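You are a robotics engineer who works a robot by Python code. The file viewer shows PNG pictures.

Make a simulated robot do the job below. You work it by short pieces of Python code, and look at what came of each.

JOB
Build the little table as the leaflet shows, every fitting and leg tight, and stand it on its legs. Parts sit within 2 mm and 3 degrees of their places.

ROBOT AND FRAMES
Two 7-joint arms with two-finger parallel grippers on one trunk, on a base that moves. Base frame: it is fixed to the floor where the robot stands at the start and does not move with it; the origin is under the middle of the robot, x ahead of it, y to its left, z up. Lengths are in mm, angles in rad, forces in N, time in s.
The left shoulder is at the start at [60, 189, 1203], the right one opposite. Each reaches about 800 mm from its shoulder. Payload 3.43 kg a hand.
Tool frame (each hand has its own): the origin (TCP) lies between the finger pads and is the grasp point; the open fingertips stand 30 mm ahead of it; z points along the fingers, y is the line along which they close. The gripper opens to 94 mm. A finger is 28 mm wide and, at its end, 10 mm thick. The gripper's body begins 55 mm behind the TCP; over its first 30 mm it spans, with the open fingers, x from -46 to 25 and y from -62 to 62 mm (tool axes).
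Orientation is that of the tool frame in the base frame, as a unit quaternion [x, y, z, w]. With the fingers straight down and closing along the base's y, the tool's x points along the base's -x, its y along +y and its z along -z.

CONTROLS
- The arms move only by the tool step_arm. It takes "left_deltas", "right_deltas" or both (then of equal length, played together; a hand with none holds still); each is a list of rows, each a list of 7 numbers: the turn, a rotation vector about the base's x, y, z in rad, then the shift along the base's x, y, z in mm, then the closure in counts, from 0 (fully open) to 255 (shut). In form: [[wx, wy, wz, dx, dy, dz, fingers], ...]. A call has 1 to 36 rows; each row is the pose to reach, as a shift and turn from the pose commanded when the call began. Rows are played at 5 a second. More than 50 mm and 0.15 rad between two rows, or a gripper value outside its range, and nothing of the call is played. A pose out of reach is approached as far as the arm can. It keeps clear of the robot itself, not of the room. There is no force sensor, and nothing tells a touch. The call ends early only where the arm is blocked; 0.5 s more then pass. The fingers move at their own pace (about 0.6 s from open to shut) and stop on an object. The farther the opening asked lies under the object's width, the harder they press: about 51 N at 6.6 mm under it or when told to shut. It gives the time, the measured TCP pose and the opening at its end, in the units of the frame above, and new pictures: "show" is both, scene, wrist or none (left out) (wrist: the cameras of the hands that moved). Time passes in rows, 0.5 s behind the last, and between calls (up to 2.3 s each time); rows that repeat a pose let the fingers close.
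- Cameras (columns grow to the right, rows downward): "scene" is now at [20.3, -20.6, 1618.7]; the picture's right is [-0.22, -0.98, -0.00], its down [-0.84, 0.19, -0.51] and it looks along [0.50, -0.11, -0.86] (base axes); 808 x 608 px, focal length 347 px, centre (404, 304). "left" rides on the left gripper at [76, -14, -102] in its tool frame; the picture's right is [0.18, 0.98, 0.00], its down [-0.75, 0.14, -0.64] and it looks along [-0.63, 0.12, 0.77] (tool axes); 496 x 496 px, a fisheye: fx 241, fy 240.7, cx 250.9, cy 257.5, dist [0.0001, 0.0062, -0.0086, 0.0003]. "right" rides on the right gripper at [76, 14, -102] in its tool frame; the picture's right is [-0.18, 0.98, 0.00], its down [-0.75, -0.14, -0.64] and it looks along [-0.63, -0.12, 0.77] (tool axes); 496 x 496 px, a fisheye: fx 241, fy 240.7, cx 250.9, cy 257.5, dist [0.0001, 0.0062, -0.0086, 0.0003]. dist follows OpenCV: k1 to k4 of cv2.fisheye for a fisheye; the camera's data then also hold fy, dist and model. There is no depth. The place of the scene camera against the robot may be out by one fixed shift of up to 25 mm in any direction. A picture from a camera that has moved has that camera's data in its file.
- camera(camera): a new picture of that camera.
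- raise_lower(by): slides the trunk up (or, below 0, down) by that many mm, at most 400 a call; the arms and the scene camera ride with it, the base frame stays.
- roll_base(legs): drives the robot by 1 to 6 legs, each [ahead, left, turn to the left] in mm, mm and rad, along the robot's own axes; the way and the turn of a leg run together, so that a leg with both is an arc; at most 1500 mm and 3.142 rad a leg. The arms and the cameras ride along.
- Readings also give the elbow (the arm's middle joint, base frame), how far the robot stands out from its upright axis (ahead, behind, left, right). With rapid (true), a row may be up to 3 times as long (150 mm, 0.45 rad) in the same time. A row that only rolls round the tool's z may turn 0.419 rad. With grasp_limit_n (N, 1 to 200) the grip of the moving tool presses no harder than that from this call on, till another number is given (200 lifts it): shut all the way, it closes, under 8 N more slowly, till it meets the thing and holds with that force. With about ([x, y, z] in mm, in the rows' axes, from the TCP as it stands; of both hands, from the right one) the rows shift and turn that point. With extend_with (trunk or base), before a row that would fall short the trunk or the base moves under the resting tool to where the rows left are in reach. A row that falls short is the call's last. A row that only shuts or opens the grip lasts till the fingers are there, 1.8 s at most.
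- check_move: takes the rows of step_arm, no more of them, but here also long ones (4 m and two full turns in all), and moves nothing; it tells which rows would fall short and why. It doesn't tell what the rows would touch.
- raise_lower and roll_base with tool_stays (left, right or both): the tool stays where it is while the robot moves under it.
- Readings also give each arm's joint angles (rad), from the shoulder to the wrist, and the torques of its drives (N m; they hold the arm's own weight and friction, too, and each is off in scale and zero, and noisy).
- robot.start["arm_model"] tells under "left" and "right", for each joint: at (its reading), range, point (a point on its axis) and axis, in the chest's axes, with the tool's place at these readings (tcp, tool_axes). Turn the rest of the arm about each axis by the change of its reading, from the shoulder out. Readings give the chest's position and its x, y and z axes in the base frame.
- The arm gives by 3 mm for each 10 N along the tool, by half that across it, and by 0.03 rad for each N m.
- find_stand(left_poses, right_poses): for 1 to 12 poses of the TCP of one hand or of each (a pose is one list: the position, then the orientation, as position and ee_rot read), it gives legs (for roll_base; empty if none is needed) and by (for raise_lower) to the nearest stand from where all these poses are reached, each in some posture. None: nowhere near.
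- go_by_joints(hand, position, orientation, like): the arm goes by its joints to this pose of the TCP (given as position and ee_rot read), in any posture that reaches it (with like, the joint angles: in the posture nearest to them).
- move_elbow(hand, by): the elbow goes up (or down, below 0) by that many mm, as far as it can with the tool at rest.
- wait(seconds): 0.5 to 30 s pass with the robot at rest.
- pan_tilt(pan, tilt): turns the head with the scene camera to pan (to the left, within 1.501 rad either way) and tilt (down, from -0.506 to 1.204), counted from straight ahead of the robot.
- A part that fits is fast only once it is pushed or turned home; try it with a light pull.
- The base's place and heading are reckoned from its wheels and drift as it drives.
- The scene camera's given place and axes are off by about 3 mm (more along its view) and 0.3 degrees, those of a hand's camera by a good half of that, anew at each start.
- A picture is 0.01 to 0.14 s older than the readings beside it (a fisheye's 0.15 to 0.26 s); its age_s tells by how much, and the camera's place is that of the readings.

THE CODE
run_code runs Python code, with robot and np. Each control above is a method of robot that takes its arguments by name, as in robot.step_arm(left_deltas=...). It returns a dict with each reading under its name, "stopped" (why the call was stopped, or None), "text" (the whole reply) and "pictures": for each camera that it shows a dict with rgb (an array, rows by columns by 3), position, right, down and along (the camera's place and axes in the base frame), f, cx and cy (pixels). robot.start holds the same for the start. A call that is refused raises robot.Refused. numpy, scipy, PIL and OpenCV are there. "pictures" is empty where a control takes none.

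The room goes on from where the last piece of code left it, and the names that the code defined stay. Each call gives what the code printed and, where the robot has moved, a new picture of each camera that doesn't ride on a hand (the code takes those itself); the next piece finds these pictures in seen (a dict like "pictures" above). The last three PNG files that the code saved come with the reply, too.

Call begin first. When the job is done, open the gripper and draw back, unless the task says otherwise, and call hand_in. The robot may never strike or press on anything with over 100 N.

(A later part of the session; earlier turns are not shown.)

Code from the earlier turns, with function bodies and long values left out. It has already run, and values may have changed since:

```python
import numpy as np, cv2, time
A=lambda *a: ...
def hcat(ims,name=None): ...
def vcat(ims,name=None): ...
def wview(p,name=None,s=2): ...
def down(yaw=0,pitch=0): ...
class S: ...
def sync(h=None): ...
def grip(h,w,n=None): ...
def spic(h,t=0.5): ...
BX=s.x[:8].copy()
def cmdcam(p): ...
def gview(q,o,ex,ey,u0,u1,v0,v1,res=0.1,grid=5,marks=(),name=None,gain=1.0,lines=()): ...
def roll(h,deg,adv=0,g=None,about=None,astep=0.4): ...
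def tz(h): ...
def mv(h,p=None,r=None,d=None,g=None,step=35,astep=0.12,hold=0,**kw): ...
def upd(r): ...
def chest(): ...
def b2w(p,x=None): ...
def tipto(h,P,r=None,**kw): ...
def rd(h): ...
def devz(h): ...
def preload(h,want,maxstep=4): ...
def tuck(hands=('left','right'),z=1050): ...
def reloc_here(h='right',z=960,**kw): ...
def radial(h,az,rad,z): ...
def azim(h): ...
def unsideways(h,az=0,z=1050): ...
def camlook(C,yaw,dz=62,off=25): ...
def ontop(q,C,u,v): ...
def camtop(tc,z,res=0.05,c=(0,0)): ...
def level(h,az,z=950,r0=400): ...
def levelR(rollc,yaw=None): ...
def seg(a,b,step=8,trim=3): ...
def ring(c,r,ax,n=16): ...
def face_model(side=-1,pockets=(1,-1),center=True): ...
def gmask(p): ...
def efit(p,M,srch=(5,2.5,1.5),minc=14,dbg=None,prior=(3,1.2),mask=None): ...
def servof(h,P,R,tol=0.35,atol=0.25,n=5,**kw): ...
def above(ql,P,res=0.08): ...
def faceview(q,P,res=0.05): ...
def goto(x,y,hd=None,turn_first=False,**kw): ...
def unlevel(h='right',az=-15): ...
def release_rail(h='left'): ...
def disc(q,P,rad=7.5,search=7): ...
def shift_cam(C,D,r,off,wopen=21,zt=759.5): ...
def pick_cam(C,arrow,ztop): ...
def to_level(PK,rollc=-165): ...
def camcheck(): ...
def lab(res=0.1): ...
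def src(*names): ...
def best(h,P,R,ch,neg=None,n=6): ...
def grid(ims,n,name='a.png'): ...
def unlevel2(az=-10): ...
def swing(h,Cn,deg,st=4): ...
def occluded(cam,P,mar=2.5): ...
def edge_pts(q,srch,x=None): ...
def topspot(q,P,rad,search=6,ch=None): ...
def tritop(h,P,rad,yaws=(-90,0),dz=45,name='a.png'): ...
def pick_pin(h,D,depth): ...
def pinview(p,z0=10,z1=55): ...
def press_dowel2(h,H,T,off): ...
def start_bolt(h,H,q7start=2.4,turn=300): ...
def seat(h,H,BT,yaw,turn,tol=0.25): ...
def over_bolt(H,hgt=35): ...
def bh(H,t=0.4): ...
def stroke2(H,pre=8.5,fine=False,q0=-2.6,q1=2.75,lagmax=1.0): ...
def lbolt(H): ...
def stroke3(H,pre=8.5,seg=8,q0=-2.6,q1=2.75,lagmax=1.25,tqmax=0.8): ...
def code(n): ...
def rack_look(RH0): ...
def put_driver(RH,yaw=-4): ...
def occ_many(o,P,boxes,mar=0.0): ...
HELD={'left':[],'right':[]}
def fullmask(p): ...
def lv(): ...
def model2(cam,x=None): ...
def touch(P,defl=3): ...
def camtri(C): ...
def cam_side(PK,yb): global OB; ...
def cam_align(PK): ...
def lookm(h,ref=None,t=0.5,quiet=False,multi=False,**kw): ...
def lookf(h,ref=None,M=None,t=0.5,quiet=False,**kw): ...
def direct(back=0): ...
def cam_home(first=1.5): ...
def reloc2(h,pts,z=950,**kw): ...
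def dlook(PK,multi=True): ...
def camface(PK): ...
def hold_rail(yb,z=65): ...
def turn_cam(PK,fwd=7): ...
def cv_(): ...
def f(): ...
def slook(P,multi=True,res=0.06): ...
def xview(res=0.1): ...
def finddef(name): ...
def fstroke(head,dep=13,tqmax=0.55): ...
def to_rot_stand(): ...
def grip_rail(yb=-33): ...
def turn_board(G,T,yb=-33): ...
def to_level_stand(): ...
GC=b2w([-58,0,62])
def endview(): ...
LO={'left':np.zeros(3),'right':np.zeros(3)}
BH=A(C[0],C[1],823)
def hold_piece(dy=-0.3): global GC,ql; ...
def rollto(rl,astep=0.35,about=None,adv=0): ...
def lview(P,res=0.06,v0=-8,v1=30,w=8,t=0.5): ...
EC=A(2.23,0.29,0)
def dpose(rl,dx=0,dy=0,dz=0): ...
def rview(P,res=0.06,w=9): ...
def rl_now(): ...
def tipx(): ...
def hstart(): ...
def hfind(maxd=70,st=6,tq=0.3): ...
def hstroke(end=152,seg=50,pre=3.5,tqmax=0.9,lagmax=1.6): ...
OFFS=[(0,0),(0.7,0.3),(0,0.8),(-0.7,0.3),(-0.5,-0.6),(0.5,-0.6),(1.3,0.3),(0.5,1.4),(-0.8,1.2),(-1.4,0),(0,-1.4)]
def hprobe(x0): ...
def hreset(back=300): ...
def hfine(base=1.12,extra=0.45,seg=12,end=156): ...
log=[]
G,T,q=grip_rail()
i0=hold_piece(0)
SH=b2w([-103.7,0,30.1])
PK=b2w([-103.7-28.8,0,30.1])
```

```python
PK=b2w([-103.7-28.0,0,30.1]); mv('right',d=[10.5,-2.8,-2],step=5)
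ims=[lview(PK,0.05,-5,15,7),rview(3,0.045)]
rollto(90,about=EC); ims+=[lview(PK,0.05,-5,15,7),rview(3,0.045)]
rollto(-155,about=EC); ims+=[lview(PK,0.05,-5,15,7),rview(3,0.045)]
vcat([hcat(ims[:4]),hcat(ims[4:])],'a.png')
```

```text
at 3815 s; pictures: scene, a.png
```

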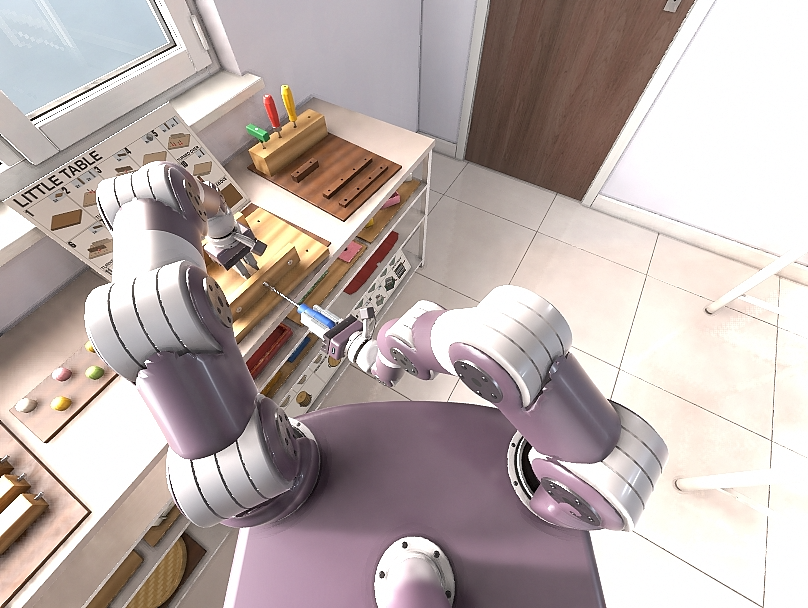

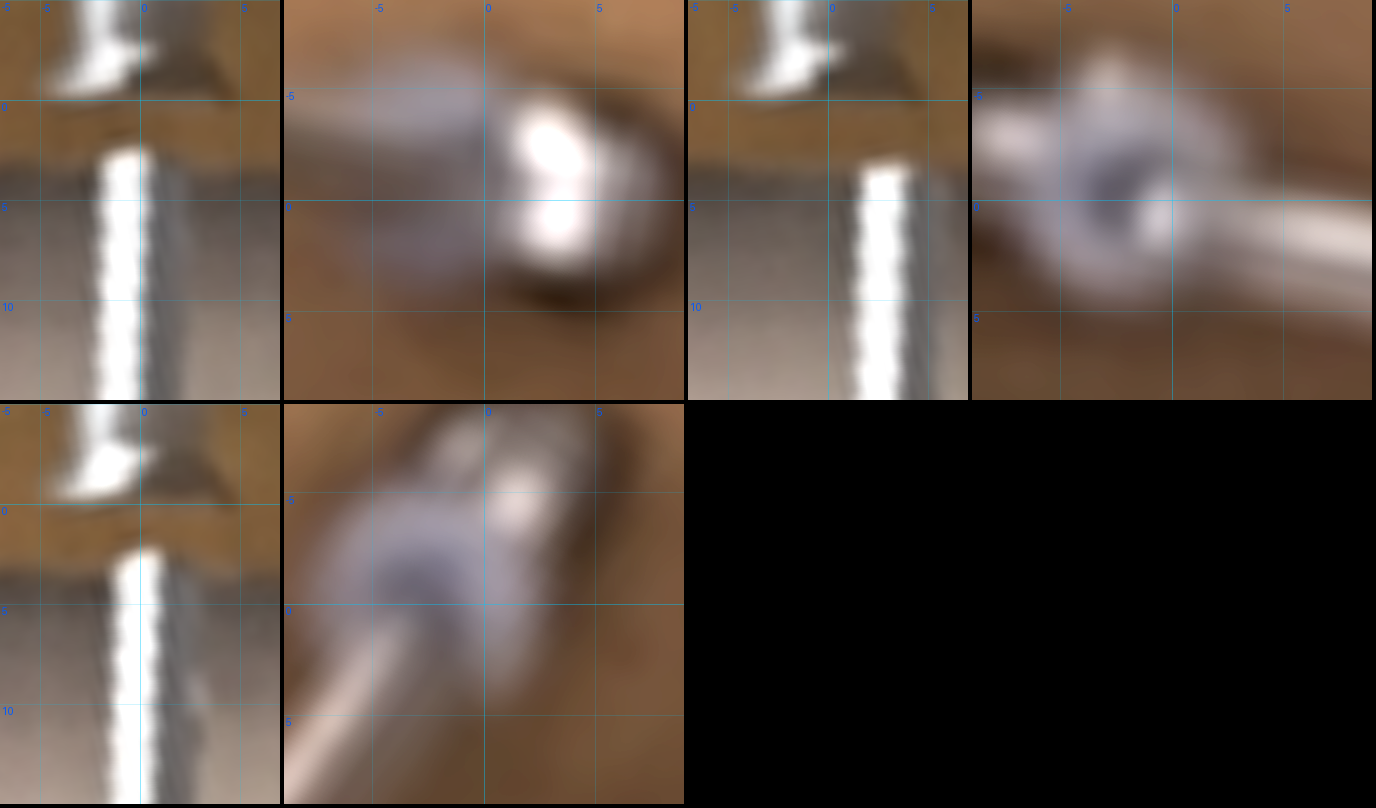

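```python
EC=A(0.43,-0.08,0); TT=A(EC[0],EC[1],139)
mv('right',d=[0,1.1,1.7]); ims=[lview(PK,0.05,-5,15,7),rview(3,0.045)]
mv('right',d=[2.6+2.2,-0.1,0],step=2); print(rd('right')); ok=hfind(maxd=66,st=6,tq=0.19); ims+=[lview(PK,0.05,-5,15,7),rview(-1,0.045)]
hcat(ims,'a.png')
```

```text
dev(tool) [-0.8  0.  -3.1] tq7 0.07 lag 0.3 q7 -2.68
not found [(-149, 0.07, 3.0), (-143, 0.02, 3.0), (-137, 0.08, 3.0), (-131, 0.05, 3.0), (-125, 0.06, 2.0), (-119, 0.04, 1.4), (-113, 0.05, 2.1), (-107, 0.08, 1.7), (-101, 0.07, 2.5), (-95, 0.09, 1.7), (-89, 0.09, 1.6)]
at 3826 s; pictures: scene, a.png
```

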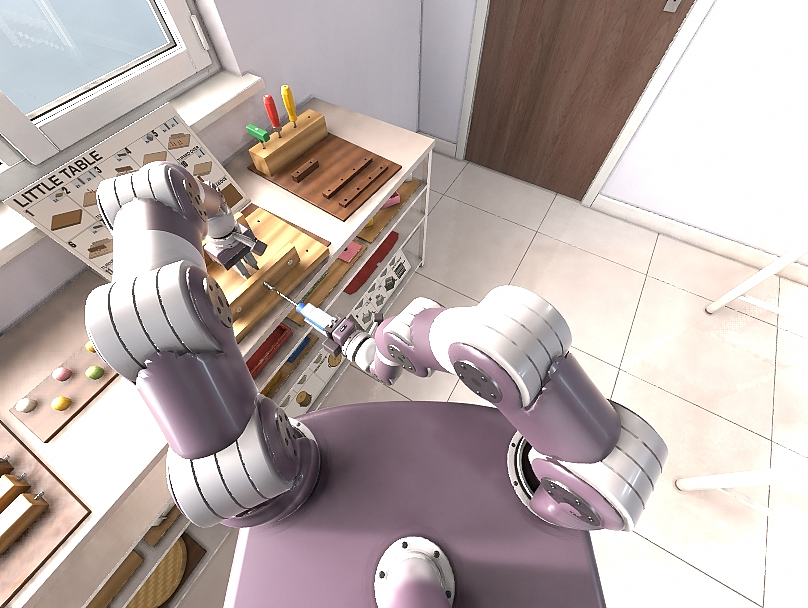

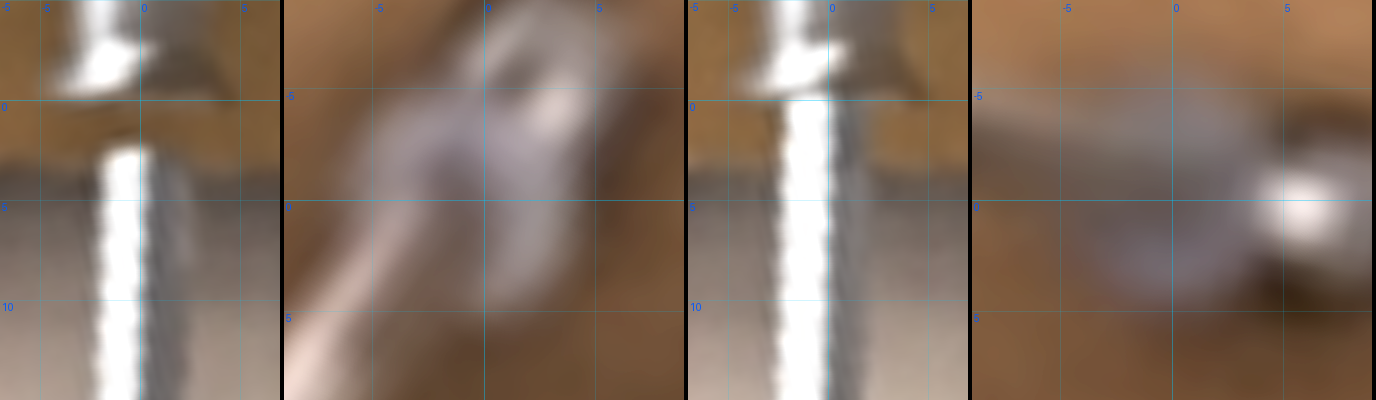

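```python
preload('right',5,3.5); ims=[lview(SH,0.07,-5,35,7)]; print(rd('right'))
for i in range(4):
    roll('right',30,0.25,about=EC,astep=0.14); print(rd('right'))
    if i%2: ims.append(lview(SH,0.07,-5,35,7))
hcat(ims,'a.png')
```

```text
dev(tool) [-0.6  0.8 -5.4] tq7 0.06 lag 0.2 q7 -1.53
dev(tool) [ 0.6  1.2 -2.2] tq7 0.00 lag 0.1 q7 -1.00
dev(tool) [ 0.2  0.3 -2.6] tq7 0.25 lag -0.2 q7 -0.49
dev(tool) [ 0.4 -0.3 -2.4] tq7 0.26 lag -0.7 q7 0.03
dev(tool) [ 0.6 -0.1 -2.4] tq7 0.25 lag -0.4 q7 0.56
at 3833 s; pictures: scene, a.png
```

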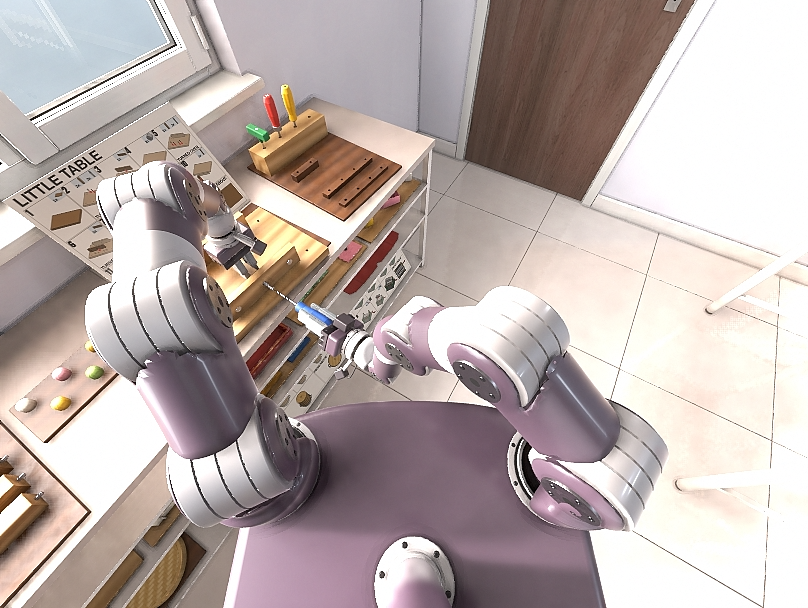

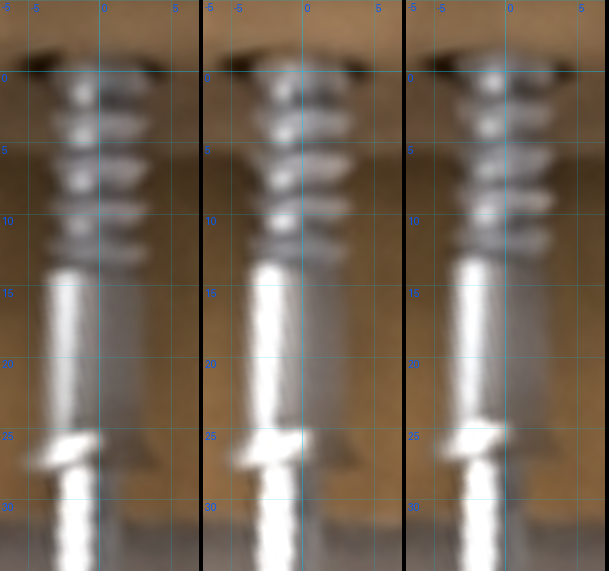

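```python
def hprobe(x0):
    h='right'; P=S.cp[h].copy(); log=[]
    for dy,dz in OFFS:
        mv(h,[x0-5,P[1]+dy,P[2]+dz],step=3); d_=devz(h); mv(h,[x0+0.3,P[1]+dy,P[2]+dz],step=2); e=devz(h); log.append((dy,dz,round(d_,1),round(e,1)))
        if e<2.4:
            print('probe',log,end=' ')
            for k in range(3):
                roll(h,7,about=EC,astep=0.1)
                if S.tq[h][6]>0.2: return True
            print('no torque'); roll(h,-21,about=EC)
        mv(h,[x0-5,P[1]+dy,P[2]+dz],step=3)
    print('probe failed',log); mv(h,[x0-5,P[1],P[2]]); return False
ims=[]
for k in range(5):
    t=hstroke(end=153,seg=77,tqmax=1.3,lagmax=2.6); ims.append(lview(SH,0.08,-5,32,7,t=0))
    if t: break
    ok=hreset()
    if not ok: break
hcat(ims,'a.png')
```

```text
[(108, -0.4, 0.31, 2.9), (153, -0.5, 0.23, 3.8)]
probe [(0, 0, -0.1, 0.7)] [(-61, -0.5, 0.32, 2.8), (16, -0.4, 0.32, 1.9), (93, -0.3, 0.38, 4.4), (153, -0.5, 0.33, 3.4)]
probe [(0, 0, 1.1, 2.9), (0.7, 0.3, -0.1, 1.3)] [(-68, -0.1, 0.41, 2.7), (9, -0.3, 0.36, 2.8), (86, -0.4, 0.45, 3.9), (153, -0.2, 0.44, 2.1)]
probe [(0, 0, 1.3, 2.0)] [(-67, -0.8, 0.39, 3.1), (10, -0.7, 0.43, 3.1), (87, -1.0, 0.49, 3.6), (153, -1.0, 0.5, 3.6)]
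probe [(0, 0, 0.9, -0.1)] no torque
probe [(0, 0, 0.9, -0.1), (0.7, 0.3, 1.3, 2.2)] no torque
probe [(0, 0, 0.9, -0.1), (0.7, 0.3, 1.3, 2.2), (0, 0.8, 0.9, 1.3)] no torque
probe [(0, 0, 0.9, -0.1), (0.7, 0.3, 1.3, 2.2), (0, 0.8, 0.9, 1.3), (-0.7, 0.3, 0.7, 3.2), (-0.5, -0.6, 1.0, 3.2), (0.5, -0.6, 0.6, 2.6), (1.3, 0.3, 1.8, 1.7)] no torque
probe [(0, 0, 0.9, -0.1), (0.7, 0.3, 1.3, 2.2), (0, 0.8, 0.9, 1.3), (-0.7, 0.3, 0.7, 3.2), (-0.5, -0.6, 1.0, 3.2), (0.5, -0.6, 0.6, 2.6), (1.3, 0.3, 1.8, 1.7), (0.5, 1.4, 1.4, 0.3)] no torque
probe [(0, 0, 0.9, -0.1), (0.7, 0.3, 1.3, 2.2), (0, 0.8, 0.9, 1.3), (-0.7, 0.3, 0.7, 3.2), (-0.5, -0.6, 1.0, 3.2), (0.5, -0.6, 0.6, 2.6), (1.3, 0.3, 1.8, 1.7), (0.5, 1.4, 1.4, 0.3), (-0.8, 1.2, 2.2, 3.4), (-1.4, 0, 2.3, 2.1)] no torque
probe [(0, 0, 0.9, -0.1), (0.7, 0.3, 1.3, 2.2), (0, 0.8, 0.9, 1.3), (-0.7, 0.3, 0.7, 3.2), (-0.5, -0.6, 1.0, 3.2), (0.5, -0.6, 0.6, 2.6), (1.3, 0.3, 1.8, 1.7), (0.5, 1.4, 1.4, 0.3), (-0.8, 1.2, 2.2, 3.4), (-1.4, 0, 2.3, 2.1), (0, -1.4, 0.9, 2.3)] no torque
probe failed [(0, 0, 0.9, -0.1), (0.7, 0.3, 1.3, 2.2), (0, 0.8, 0.9, 1.3), (-0.7, 0.3, 0.7, 3.2), (-0.5, -0.6, 1.0, 3.2), (0.5, -0.6, 0.6, 2.6), (1.3, 0.3, 1.8, 1.7), (0.5, 1.4, 1.4, 0.3), (-0.8, 1.2, 2.2, 3.4), (-1.4, 0, 2.3, 2.1), (0, -1.4, 0.9, 2.3)]
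at 3935 s; pictures: scene, a.png
```

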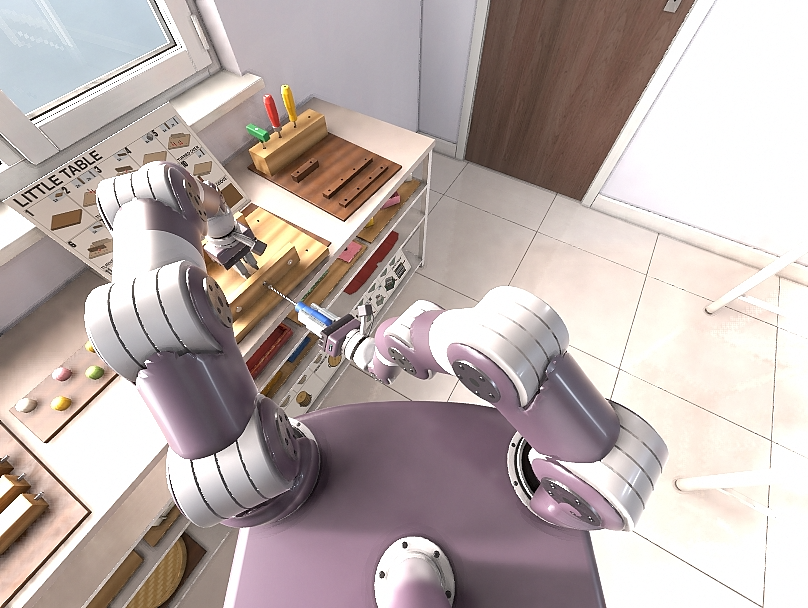

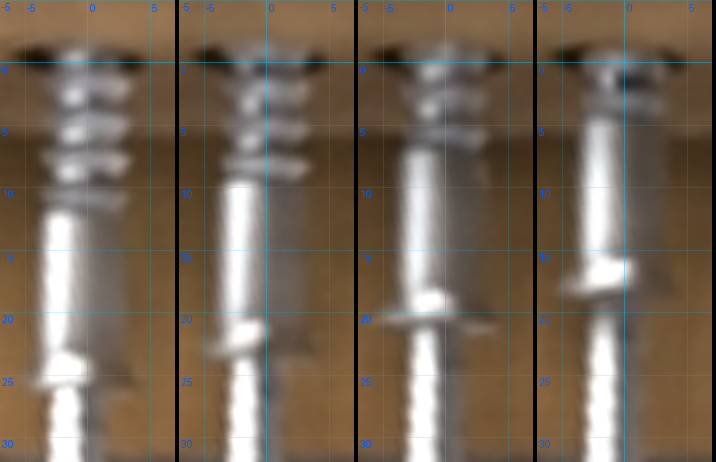

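```python
Tl,Rl,ql=lookm('left',GC); PK=b2w([-103.7-18.5,0,30.1]); print(rd('right'),rl_now(),S.x0,S.cp['right'])
ims=[lview(PK,0.05,-5,15,7),rview(3,0.045)]
rollto(-90,about=EC); ims+=[lview(PK,0.05,-5,15,7),rview(3,0.045)]
rollto(90,about=EC); ims+=[lview(PK,0.05,-5,15,7),rview(3,0.045)]
vcat([hcat(ims[:4]),hcat(ims[4:])],'a.png')
```

```text
left n 67 83 res 0.14 rel [-0.48 -0.03  0.81] true-cmd [ 0.22 -1.48  1.84] rot [-0.3   0.7  -0.25] read-cmd [ 1.6 -1.4 -1.7] w 17.2
dev(tool) [-1.2  2.7  0.2] tq7 0.05 lag 0.2 q7 -2.62 -152.0182299639569 300.56515146440574 [ 295.565 -236.88   800.747]
at 3941 s; pictures: scene, a.png
```

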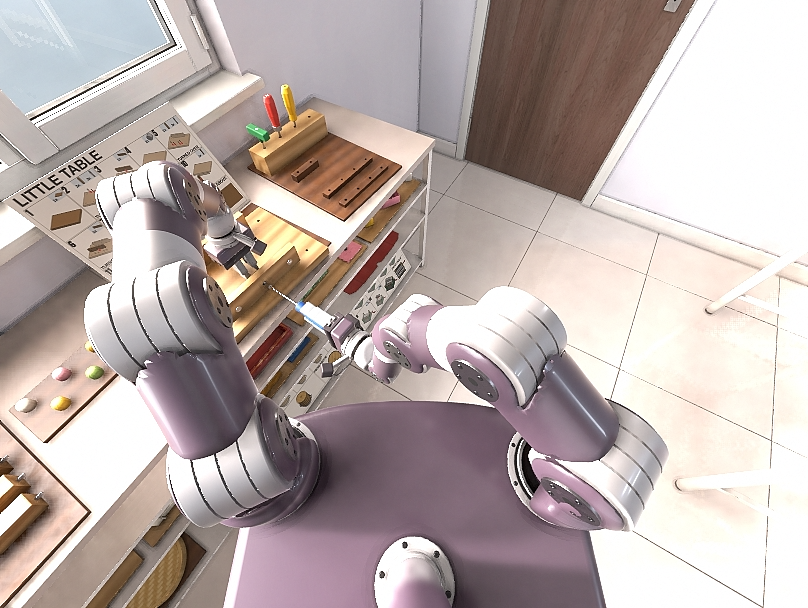

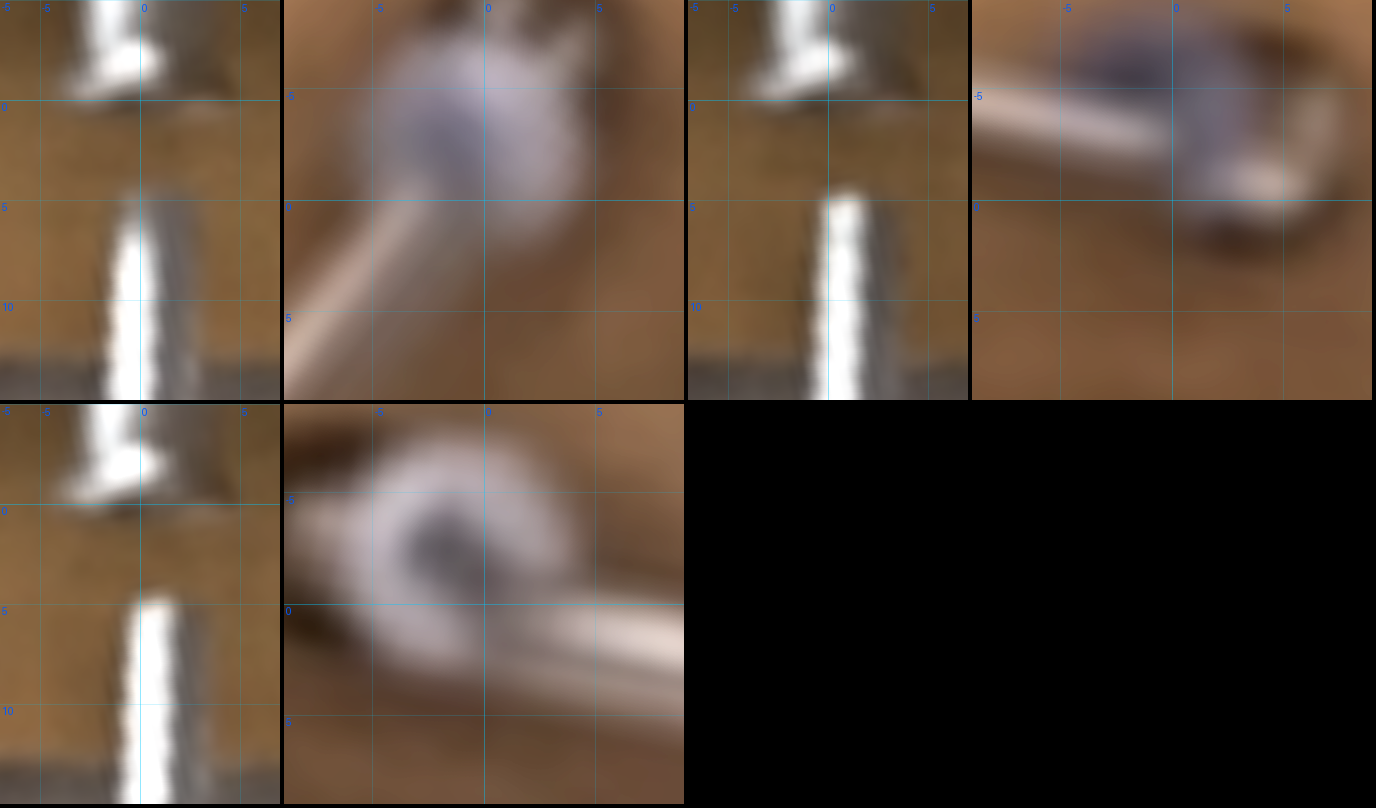

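```python
rollto(-152,about=EC); mv('right',d=[0,0.9,2.1]); i0=[lview(PK,0.06,-5,15,7),rview(3,0.055)]; print(rd('right'))
OFFS=OFFS[:7]
x0=S.cp['right'][0]+4.3+2.8; ok=hprobe(x0); ims=[]
for k in range(4):
    if not ok: break
    t=hstroke(end=153,seg=77,pre=4.7,tqmax=1.3,lagmax=2.6); ims.append(lview(SH,0.08,-5,25,7,t=0))
    if t: break
    ok=hreset()
hcat(i0+ims,'a.png')
```

```text
dev(tool) [-1.4  1.3 -1.7] tq7 0.04 lag 0.3 q7 -2.62
probe [(0, 0, 1.1, 1.8)] [(-61, -0.9, 0.53, 5.8), (16, -0.8, 0.6, 2.3), (93, -1.1, 0.5, 4.8), (153, -0.8, 0.57, 4.7)]
probe [(0, 0, 2.1, 1.8)] [(-68, -0.5, 0.57, 4.1), (9, -0.2, 0.67, 4.3), (86, -0.8, 0.7, 2.4), (153, -0.5, 0.69, 5.0)]
probe [(0, 0, 1.5, 1.5)] [(-68, -1.0, 0.68, 3.8), (9, -0.9, 0.75, 5.5), (86, -1.4, 0.63, 3.3), (153, -1.3, 0.65, 4.8)]
probe [(0, 0, 2.0, 1.9)] [(-68, 0.1, 0.79, 3.7), (9, -0.1, 0.81, 3.2), (86, -0.1, 0.69, 4.7), (153, -0.1, 0.79, 5.4)]
probe [(0, 0, 2.3, 1.4)]
at 4012 s; pictures: scene, a.png
```

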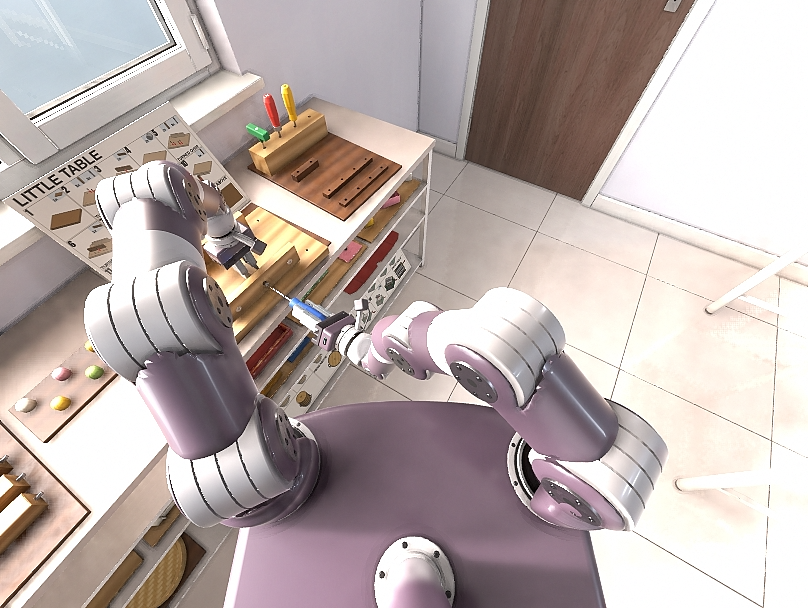

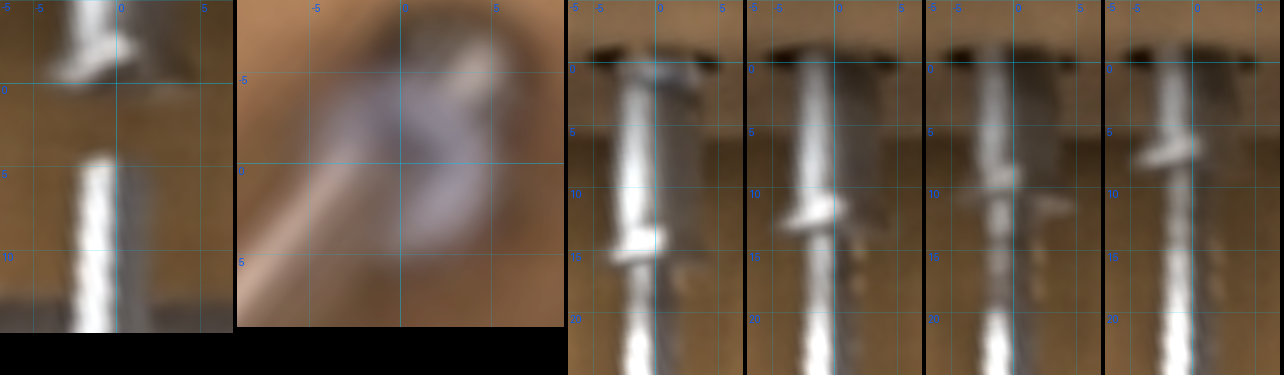

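```python
ims=[]
for k in range(3):
    t=hstroke(end=153,seg=77 if k<2 else 25,pre=4.7,tqmax=1.3,lagmax=2.6); ims.append(lview(SH,0.06,-5,20,7,t=0))
    if t: break
    ok=hreset()
    if not ok: break
Tl,Rl,ql=lookm('left',GC); print(np.degrees((Rl*down(BX[3],0).inv()).as_rotvec()))
vcat([hcat(ims),endview()],'a.png')
```

```text
[(-67, -1.4, 0.87, 3.7), (10, -1.4, 0.88, 4.1), (87, -1.4, 0.87, 4.6), (153, -1.6, 0.77, 3.6)]
probe [(0, 0, 1.8, 1.6)] [(-69, -0.1, 0.82, 4.3), (8, -0.5, 0.99, 2.8), (85, -0.6, 0.93, 5.1), (153, -0.7, 0.96, 5.7)]
probe [(0, 0, 1.5, 1.1)] [(-120, -1.7, 0.96, 3.6), (-95, -1.8, 0.93, 3.6), (-70, -1.4, 0.89, 5.1), (-45, -1.7, 1.02, 5.0), (-20, -1.7, 1.04, 5.9), (5, -1.9, 1.03, 4.6), (30, -1.5, 0.95, 4.6), (55, -1.6, 0.98, 2.7), (80, -1.5, 0.96, 4.5), (105, -1.6, 0.98, 5.1), (130, -1.7, 1.04, 6.0), (153, -1.9, 1.04, 3.4)]
probe [(0, 0, 1.2, 3.2), (0.7, 0.3, -1.1, 0.6)] left n 65 75 res 0.15 rel [-0.68  0.93  0.94] true-cmd [ 0.02 -0.53  1.97] rot [-0.34  0.74 -0.4 ] read-cmd [ 2.  -1.7 -1.7] w 17.2
[-0.716 -0.13  -0.219]
at 4069 s; pictures: scene, a.png
```

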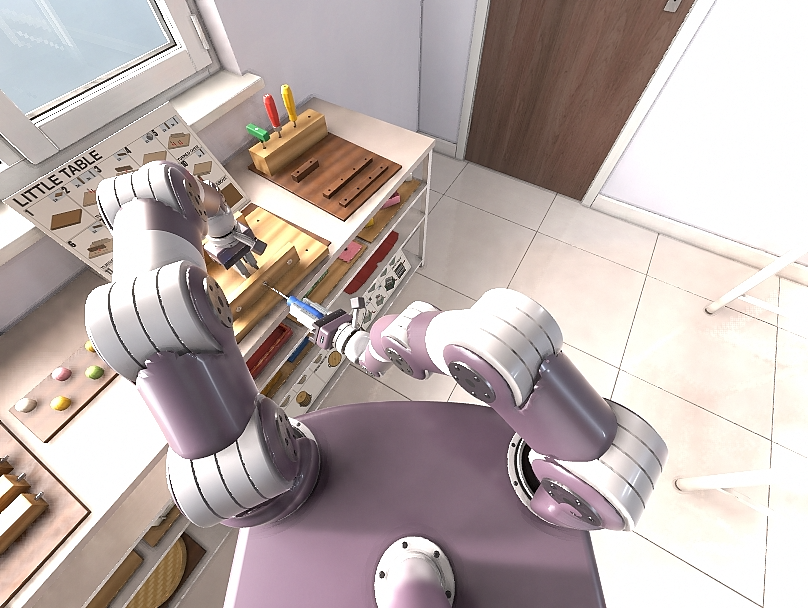

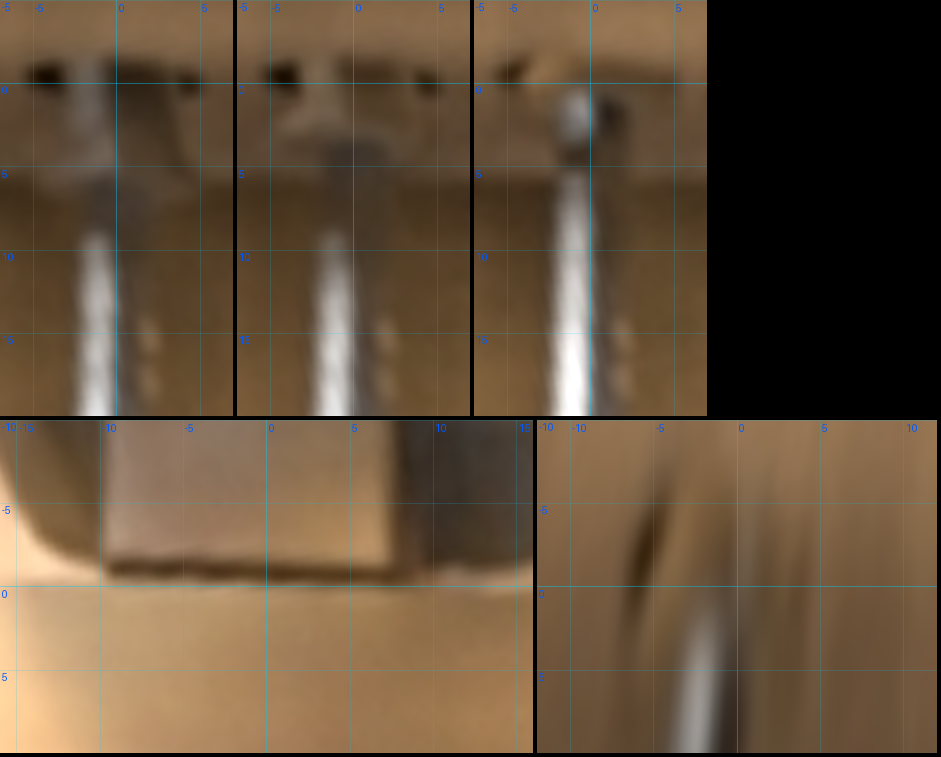

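```python
r_=hfine(base=1.06,extra=0.45); 
if r_==1:
    log=[]
    for i in range(22):
        if rl_now()>165: break
        preload('right',5,2); roll('right',1.5,0,about=EC); log.append((round(rl_now(),1),round(tz('right'),1),round(S.tq['right'][6],2),S.w['right']))
        if S.tq['right'][6]>2.35 or S.tq['right'][6]<0.5 or tz('right')<-4.2 or S.w['right']>27.5: break
    print(log)
i0=lview(SH,0.05,-6,12,8,t=0); Tl,Rl,ql=lookm('left',GC); vcat([i0,endview()],'a.png')
```

```text
1 [(-134, -1.1, 1.03), (-122, -1.1, 1.09), (-110, -1.0, 0.96), (-98, -1.2, 0.94), (-86, -1.3, 0.98), (-74, -1.2, 1.05), (-62, -1.1, 1.07), (-50, -1.4, 0.95), (-38, -0.9, 0.84), (-26, -1.4, 1.01), (-14, -1.3, 1.09), (-2, -1.0, 1.13), (10, -1.5, 1.12), (22, -1.3, 1.18), (34, -1.6, 1.32), (38, -1.7, 1.38), (42, -1.9, 1.4), (46, -2.2, 1.46), (50, -2.2, 1.51), (54, -2.3, 1.52)] {'left': 17.3, 'right': 26.8}
[(55.6, -2.2, 1.3, 26.8), (57.1, -2.4, 1.54, 26.8), (58.6, -2.6, 1.59, 26.8), (60.1, -2.4, 1.17, 26.8), (61.6, -2.1, 1.57, 27.2), (63.1, -2.4, 1.67, 27.2), (64.6, -2.5, 1.69, 27.2), (66.1, -2.7, 1.64, 27.2), (67.6, -2.4, 1.69, 26.8), (69.1, -2.6, 1.68, 26.8), (70.6, -2.5, 1.74, 26.8), (72.1, -2.5, 1.77, 26.8), (73.6, -2.5, 1.79, 26.8), (75.1, -2.4, 1.74, 26.8), (76.6, -2.8, 1.8, 26.9), (78.1, -2.7, 1.82, 26.9), (79.6, -2.5, 1.67, 26.9), (81.1, -2.6, 1.8, 26.9), (82.6, -2.8, 1.83, 26.9), (84.1, -2.5, 1.65, 26.9), (85.6, -2.9, 1.42, 26.9), (87.1, -2.9, 1.88, 26.9)]
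left n 71 82 res 0.15 rel [-2.82 -0.53  0.83] true-cmd [-2.12 -1.99  1.86] rot [ 0.69  0.36 -0.33] read-cmd [ 1.6 -2.  -0.3] w 17.3
at 4103 s; pictures: scene, a.png
```

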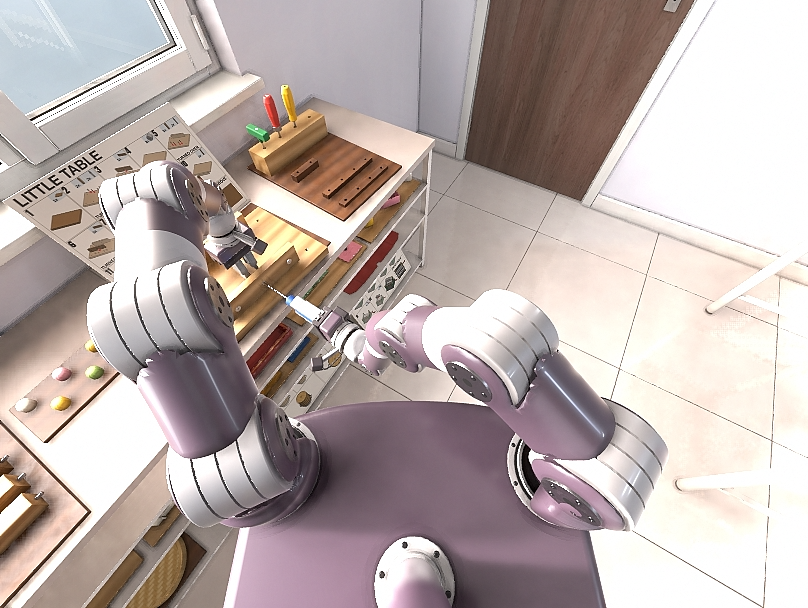

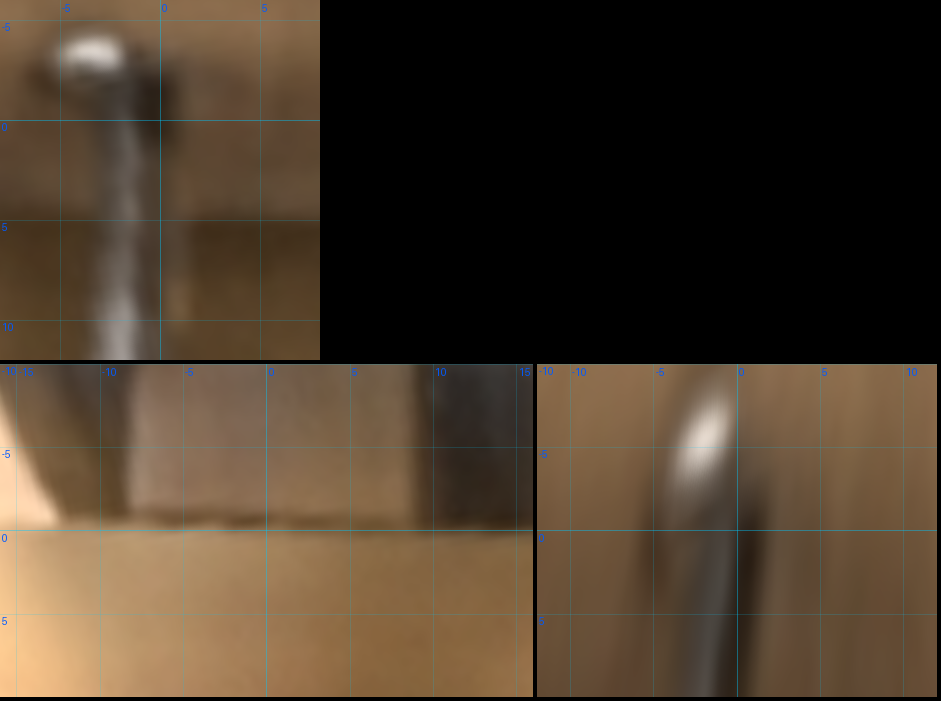

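```python
log=[]
for i in range(30):
    if rl_now()>163: break
    preload('right',5,2); roll('right',2.5,0,about=EC); log.append((round(rl_now(),1),round(tz('right'),1),round(S.tq['right'][6],2),S.w['right']))
    if S.tq['right'][6]>2.35 or S.tq['right'][6]<0.5 or tz('right')<-4.2 or S.w['right']>27.7: break
print(log)
Tl,Rl,ql=lookm('left',GC); i0=lview(SH,0.05,-6,12,8,t=0); vcat([i0,endview()],'a.png')
```

```text
[(89.6, -2.8, 1.95, 26.9), (92.1, -3.0, 1.99, 26.9), (94.6, -2.9, 1.96, 26.9), (97.1, -3.1, 2.23, 27.2), (99.6, -3.2, 2.1, 27.2), (102.1, -3.8, 2.14, 27.2), (104.6, -3.3, 2.14, 27.3), (107.1, -3.8, 2.48, 27.3)]
left n 30 46 res 0.29 rel [1.17 7.8  0.18] true-cmd [1.87 6.35 1.21] rot [-1.34 -0.01  1.1 ] read-cmd [ 1.6 -2.  -0.3] w 17.2
at 4109 s; pictures: scene, a.png
```

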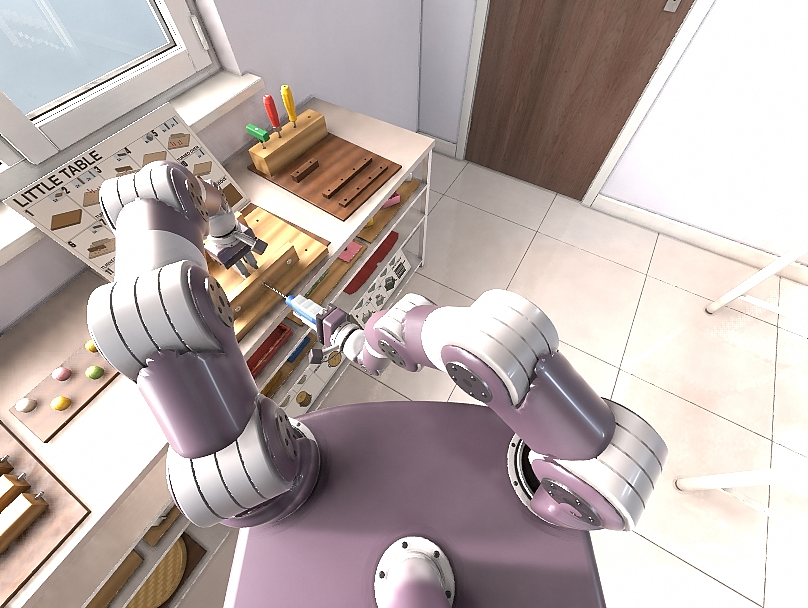

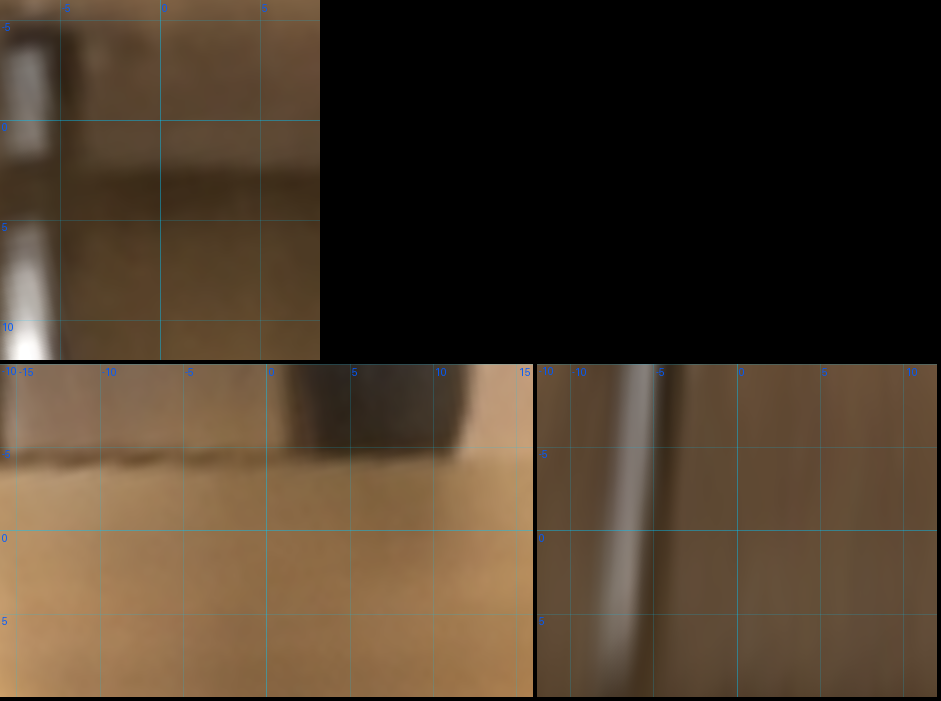

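```python
log=[]
for i in range(8):
    roll('right',-2,0,about=EC); log.append((round(rl_now(),1),round(tz('right'),1),round(S.tq['right'][6],2)))
    if S.tq['right'][6]<0.2: break
print(log); roll('right',-2,about=EC); mv('right',d=[-12,0,0],step=3); mv('right',d=[-18,0,0],step=8); rollto(150,about=EC)
grip('left',45); mv('left',d=[0,0,40],step=10); mv('left',r=down(BX[3],0)); Tl,Rl,ql=lookm('left',GC,multi=True,dbg='b.png')
T,R,q=lookm('right',multi=True)
vcat([hcat([faceview(q,SH),lview(SH,0.05,-6,18,10,t=0)]),endview()],'a.png')
```

```text
[(105.1, -2.3, 1.64), (103.1, -1.0, 0.82), (101.1, 0.4, 0.28), (99.1, 0.8, 0.07)]
left n 96 120 res 0.23 rel [-4.11 -1.24 39.83] true-cmd [-3.41 -2.69  0.86] rot [ 0.34 -0.22 -0.08] read-cmd [ 0.7 -0.3 -1.1] w 44.9
right n 165 216 res 0.28 rel [ 295.47 -239.71  805.84] true-cmd [-1.65 -2.7   2.61] rot [ 0.12 -0.06  0.25] read-cmd [-0.7 -1.9 -1.8] w 27.2
at 4119 s; pictures: scene, b.png, a.png
```

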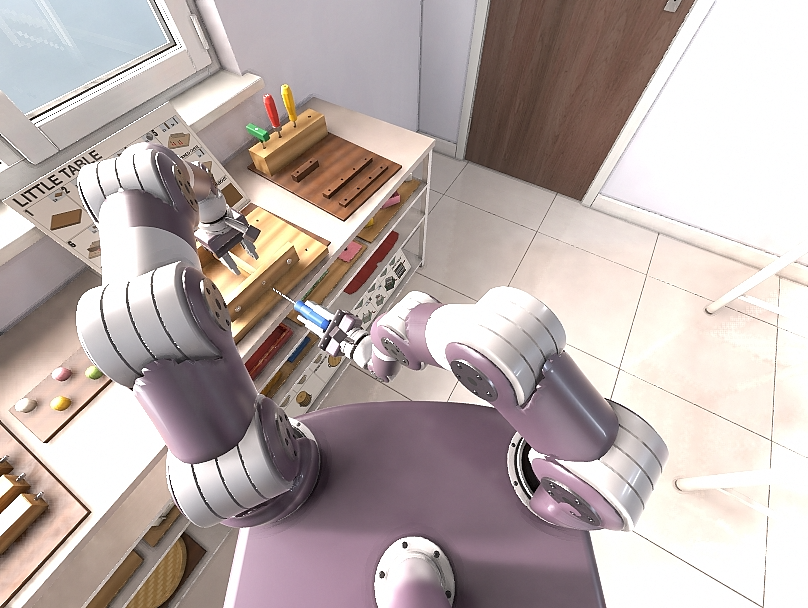

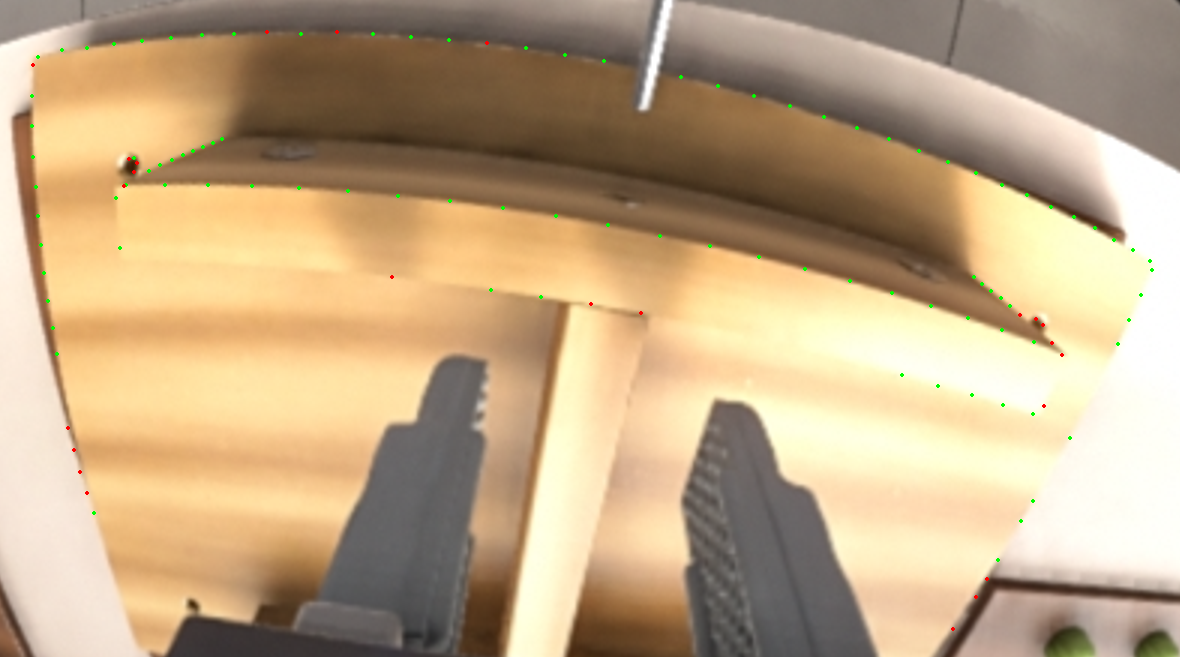

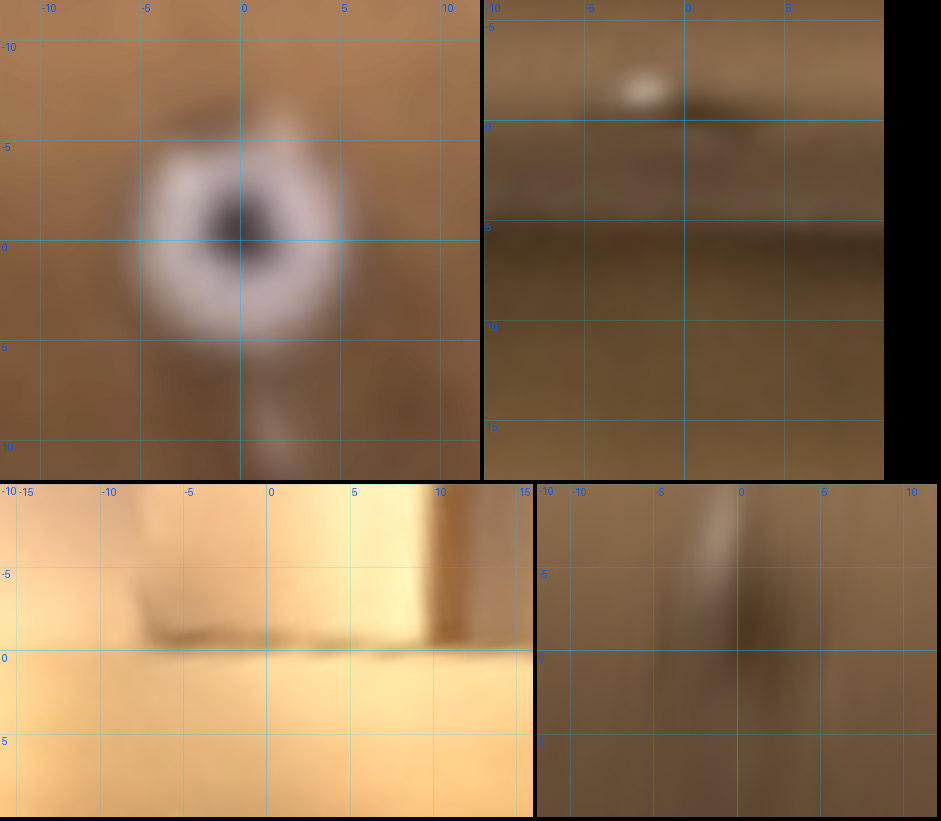

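```python
mv('left',d=[0,0,90]); unlevel2(); LO={'left':np.zeros(3),'right':np.zeros(3)}
upd(robot.raise_lower(by=1240-chest()[0][2])); sync(); tuck()
goto(40,-300,0); goto(70,-665,70); goto(122,-665,70)
vs=reloc_here('right',1040); TT=A(0.4,0,138)
mv('right',[680,-600,1060],down(0,0)); mv('right',[720,-800,1060])
vs=[]
for yaw in(0,88):
    tipto('right',A(BH[0]-(25 if yaw==0 else 0),BH[1],823+60),down(yaw,0),astep=0.3); vs.append(cmdcam(spic('right')))
hcat([gview(q,[BH[0],BH[1],823],[0,-1,0],[-1,0,0],-30,30,-30,30,0.1) for q in vs],'a.png')
```

```text
[-0.82  0.28  0.54  1.64 -0.    0.68  0.  ]
base [  40.126 -293.054    0.054] chest [-116.1, -289.5, 1245.2]
base [  69.058 -664.437    1.301] chest [-227.5, -643.3, 1246.2]
base [ 123.973 -666.332    1.212] chest [-180.2, -660.9, 1245.1]
coarse [  1.56  11.   -14.    -2.  ]
[[ 0.89  0.54 -0.46 -0.12  4.   55.  ]
 [-0.98 -0.45  0.89 -0.06  4.   53.  ]]
drift [ 10.96 -13.96   0.22  -2.09] base [ 128.255 -668.553    1.25 ]
at 4166 s; pictures: scene, a.png
```

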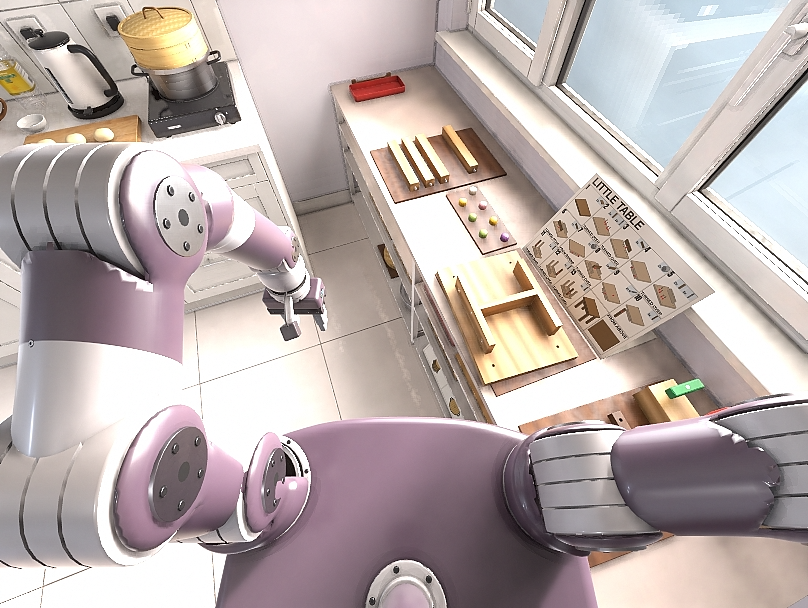

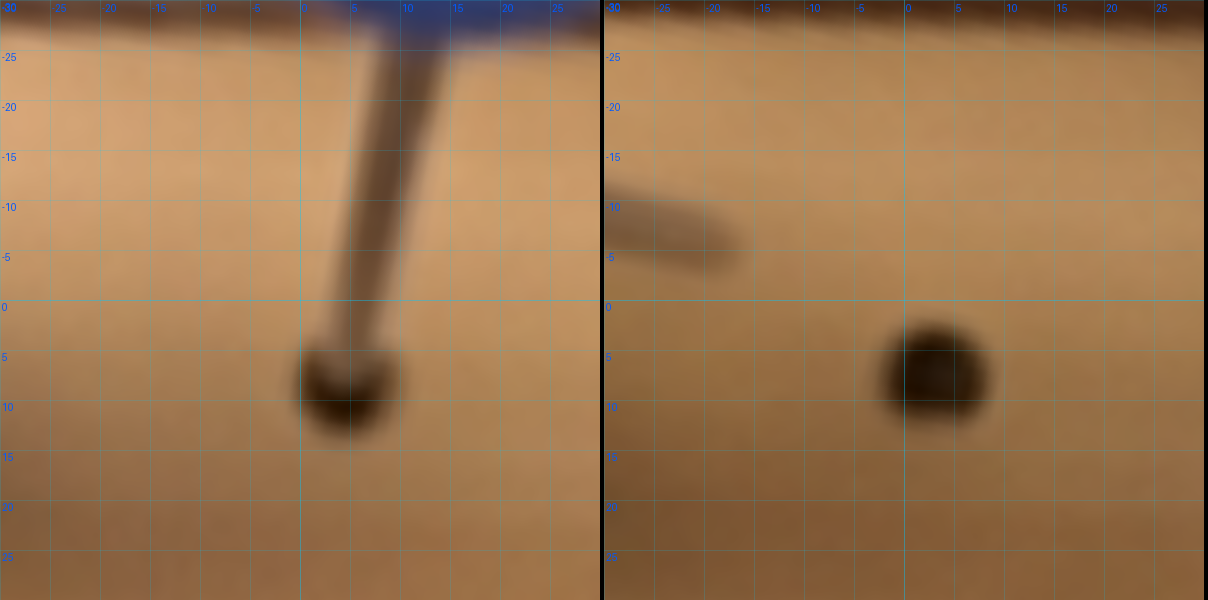

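```python
BH=A(803.2,-808.1,823); tipto('right',BH+A(0,0,60)); put_driver(BH,88); HELD['right']=[]
```

```text
dev(tool) [-0.  -0.5  1.2] tq7 0.07 lag 0.2 q7 -1.81
dev(tool) [ 1.8 -0.  -0.2] tq7 0.08 lag 0.2 q7 -1.81
dev(tool) [ 0.2 -1.2  0.3] tq7 0.06 lag 0.2 q7 -1.81 906.0
dev(tool) [ 0.6  0.3 -1.2] tq7 0.11 lag 0.2 q7 -1.81 903.0
dev(tool) [ 0.2 -0.8 -0.5] tq7 0.08 lag 0.2 q7 -1.81 900.0
dev(tool) [-0.2 -1.5 -1.4] tq7 0.11 lag 0.2 q7 -1.81 897.0
dev(tool) [ 0.1 -0.8 -4.1] tq7 0.12 lag 0.2 q7 -1.82 894.0
at 4177 s; pictures: scene, a.png
```

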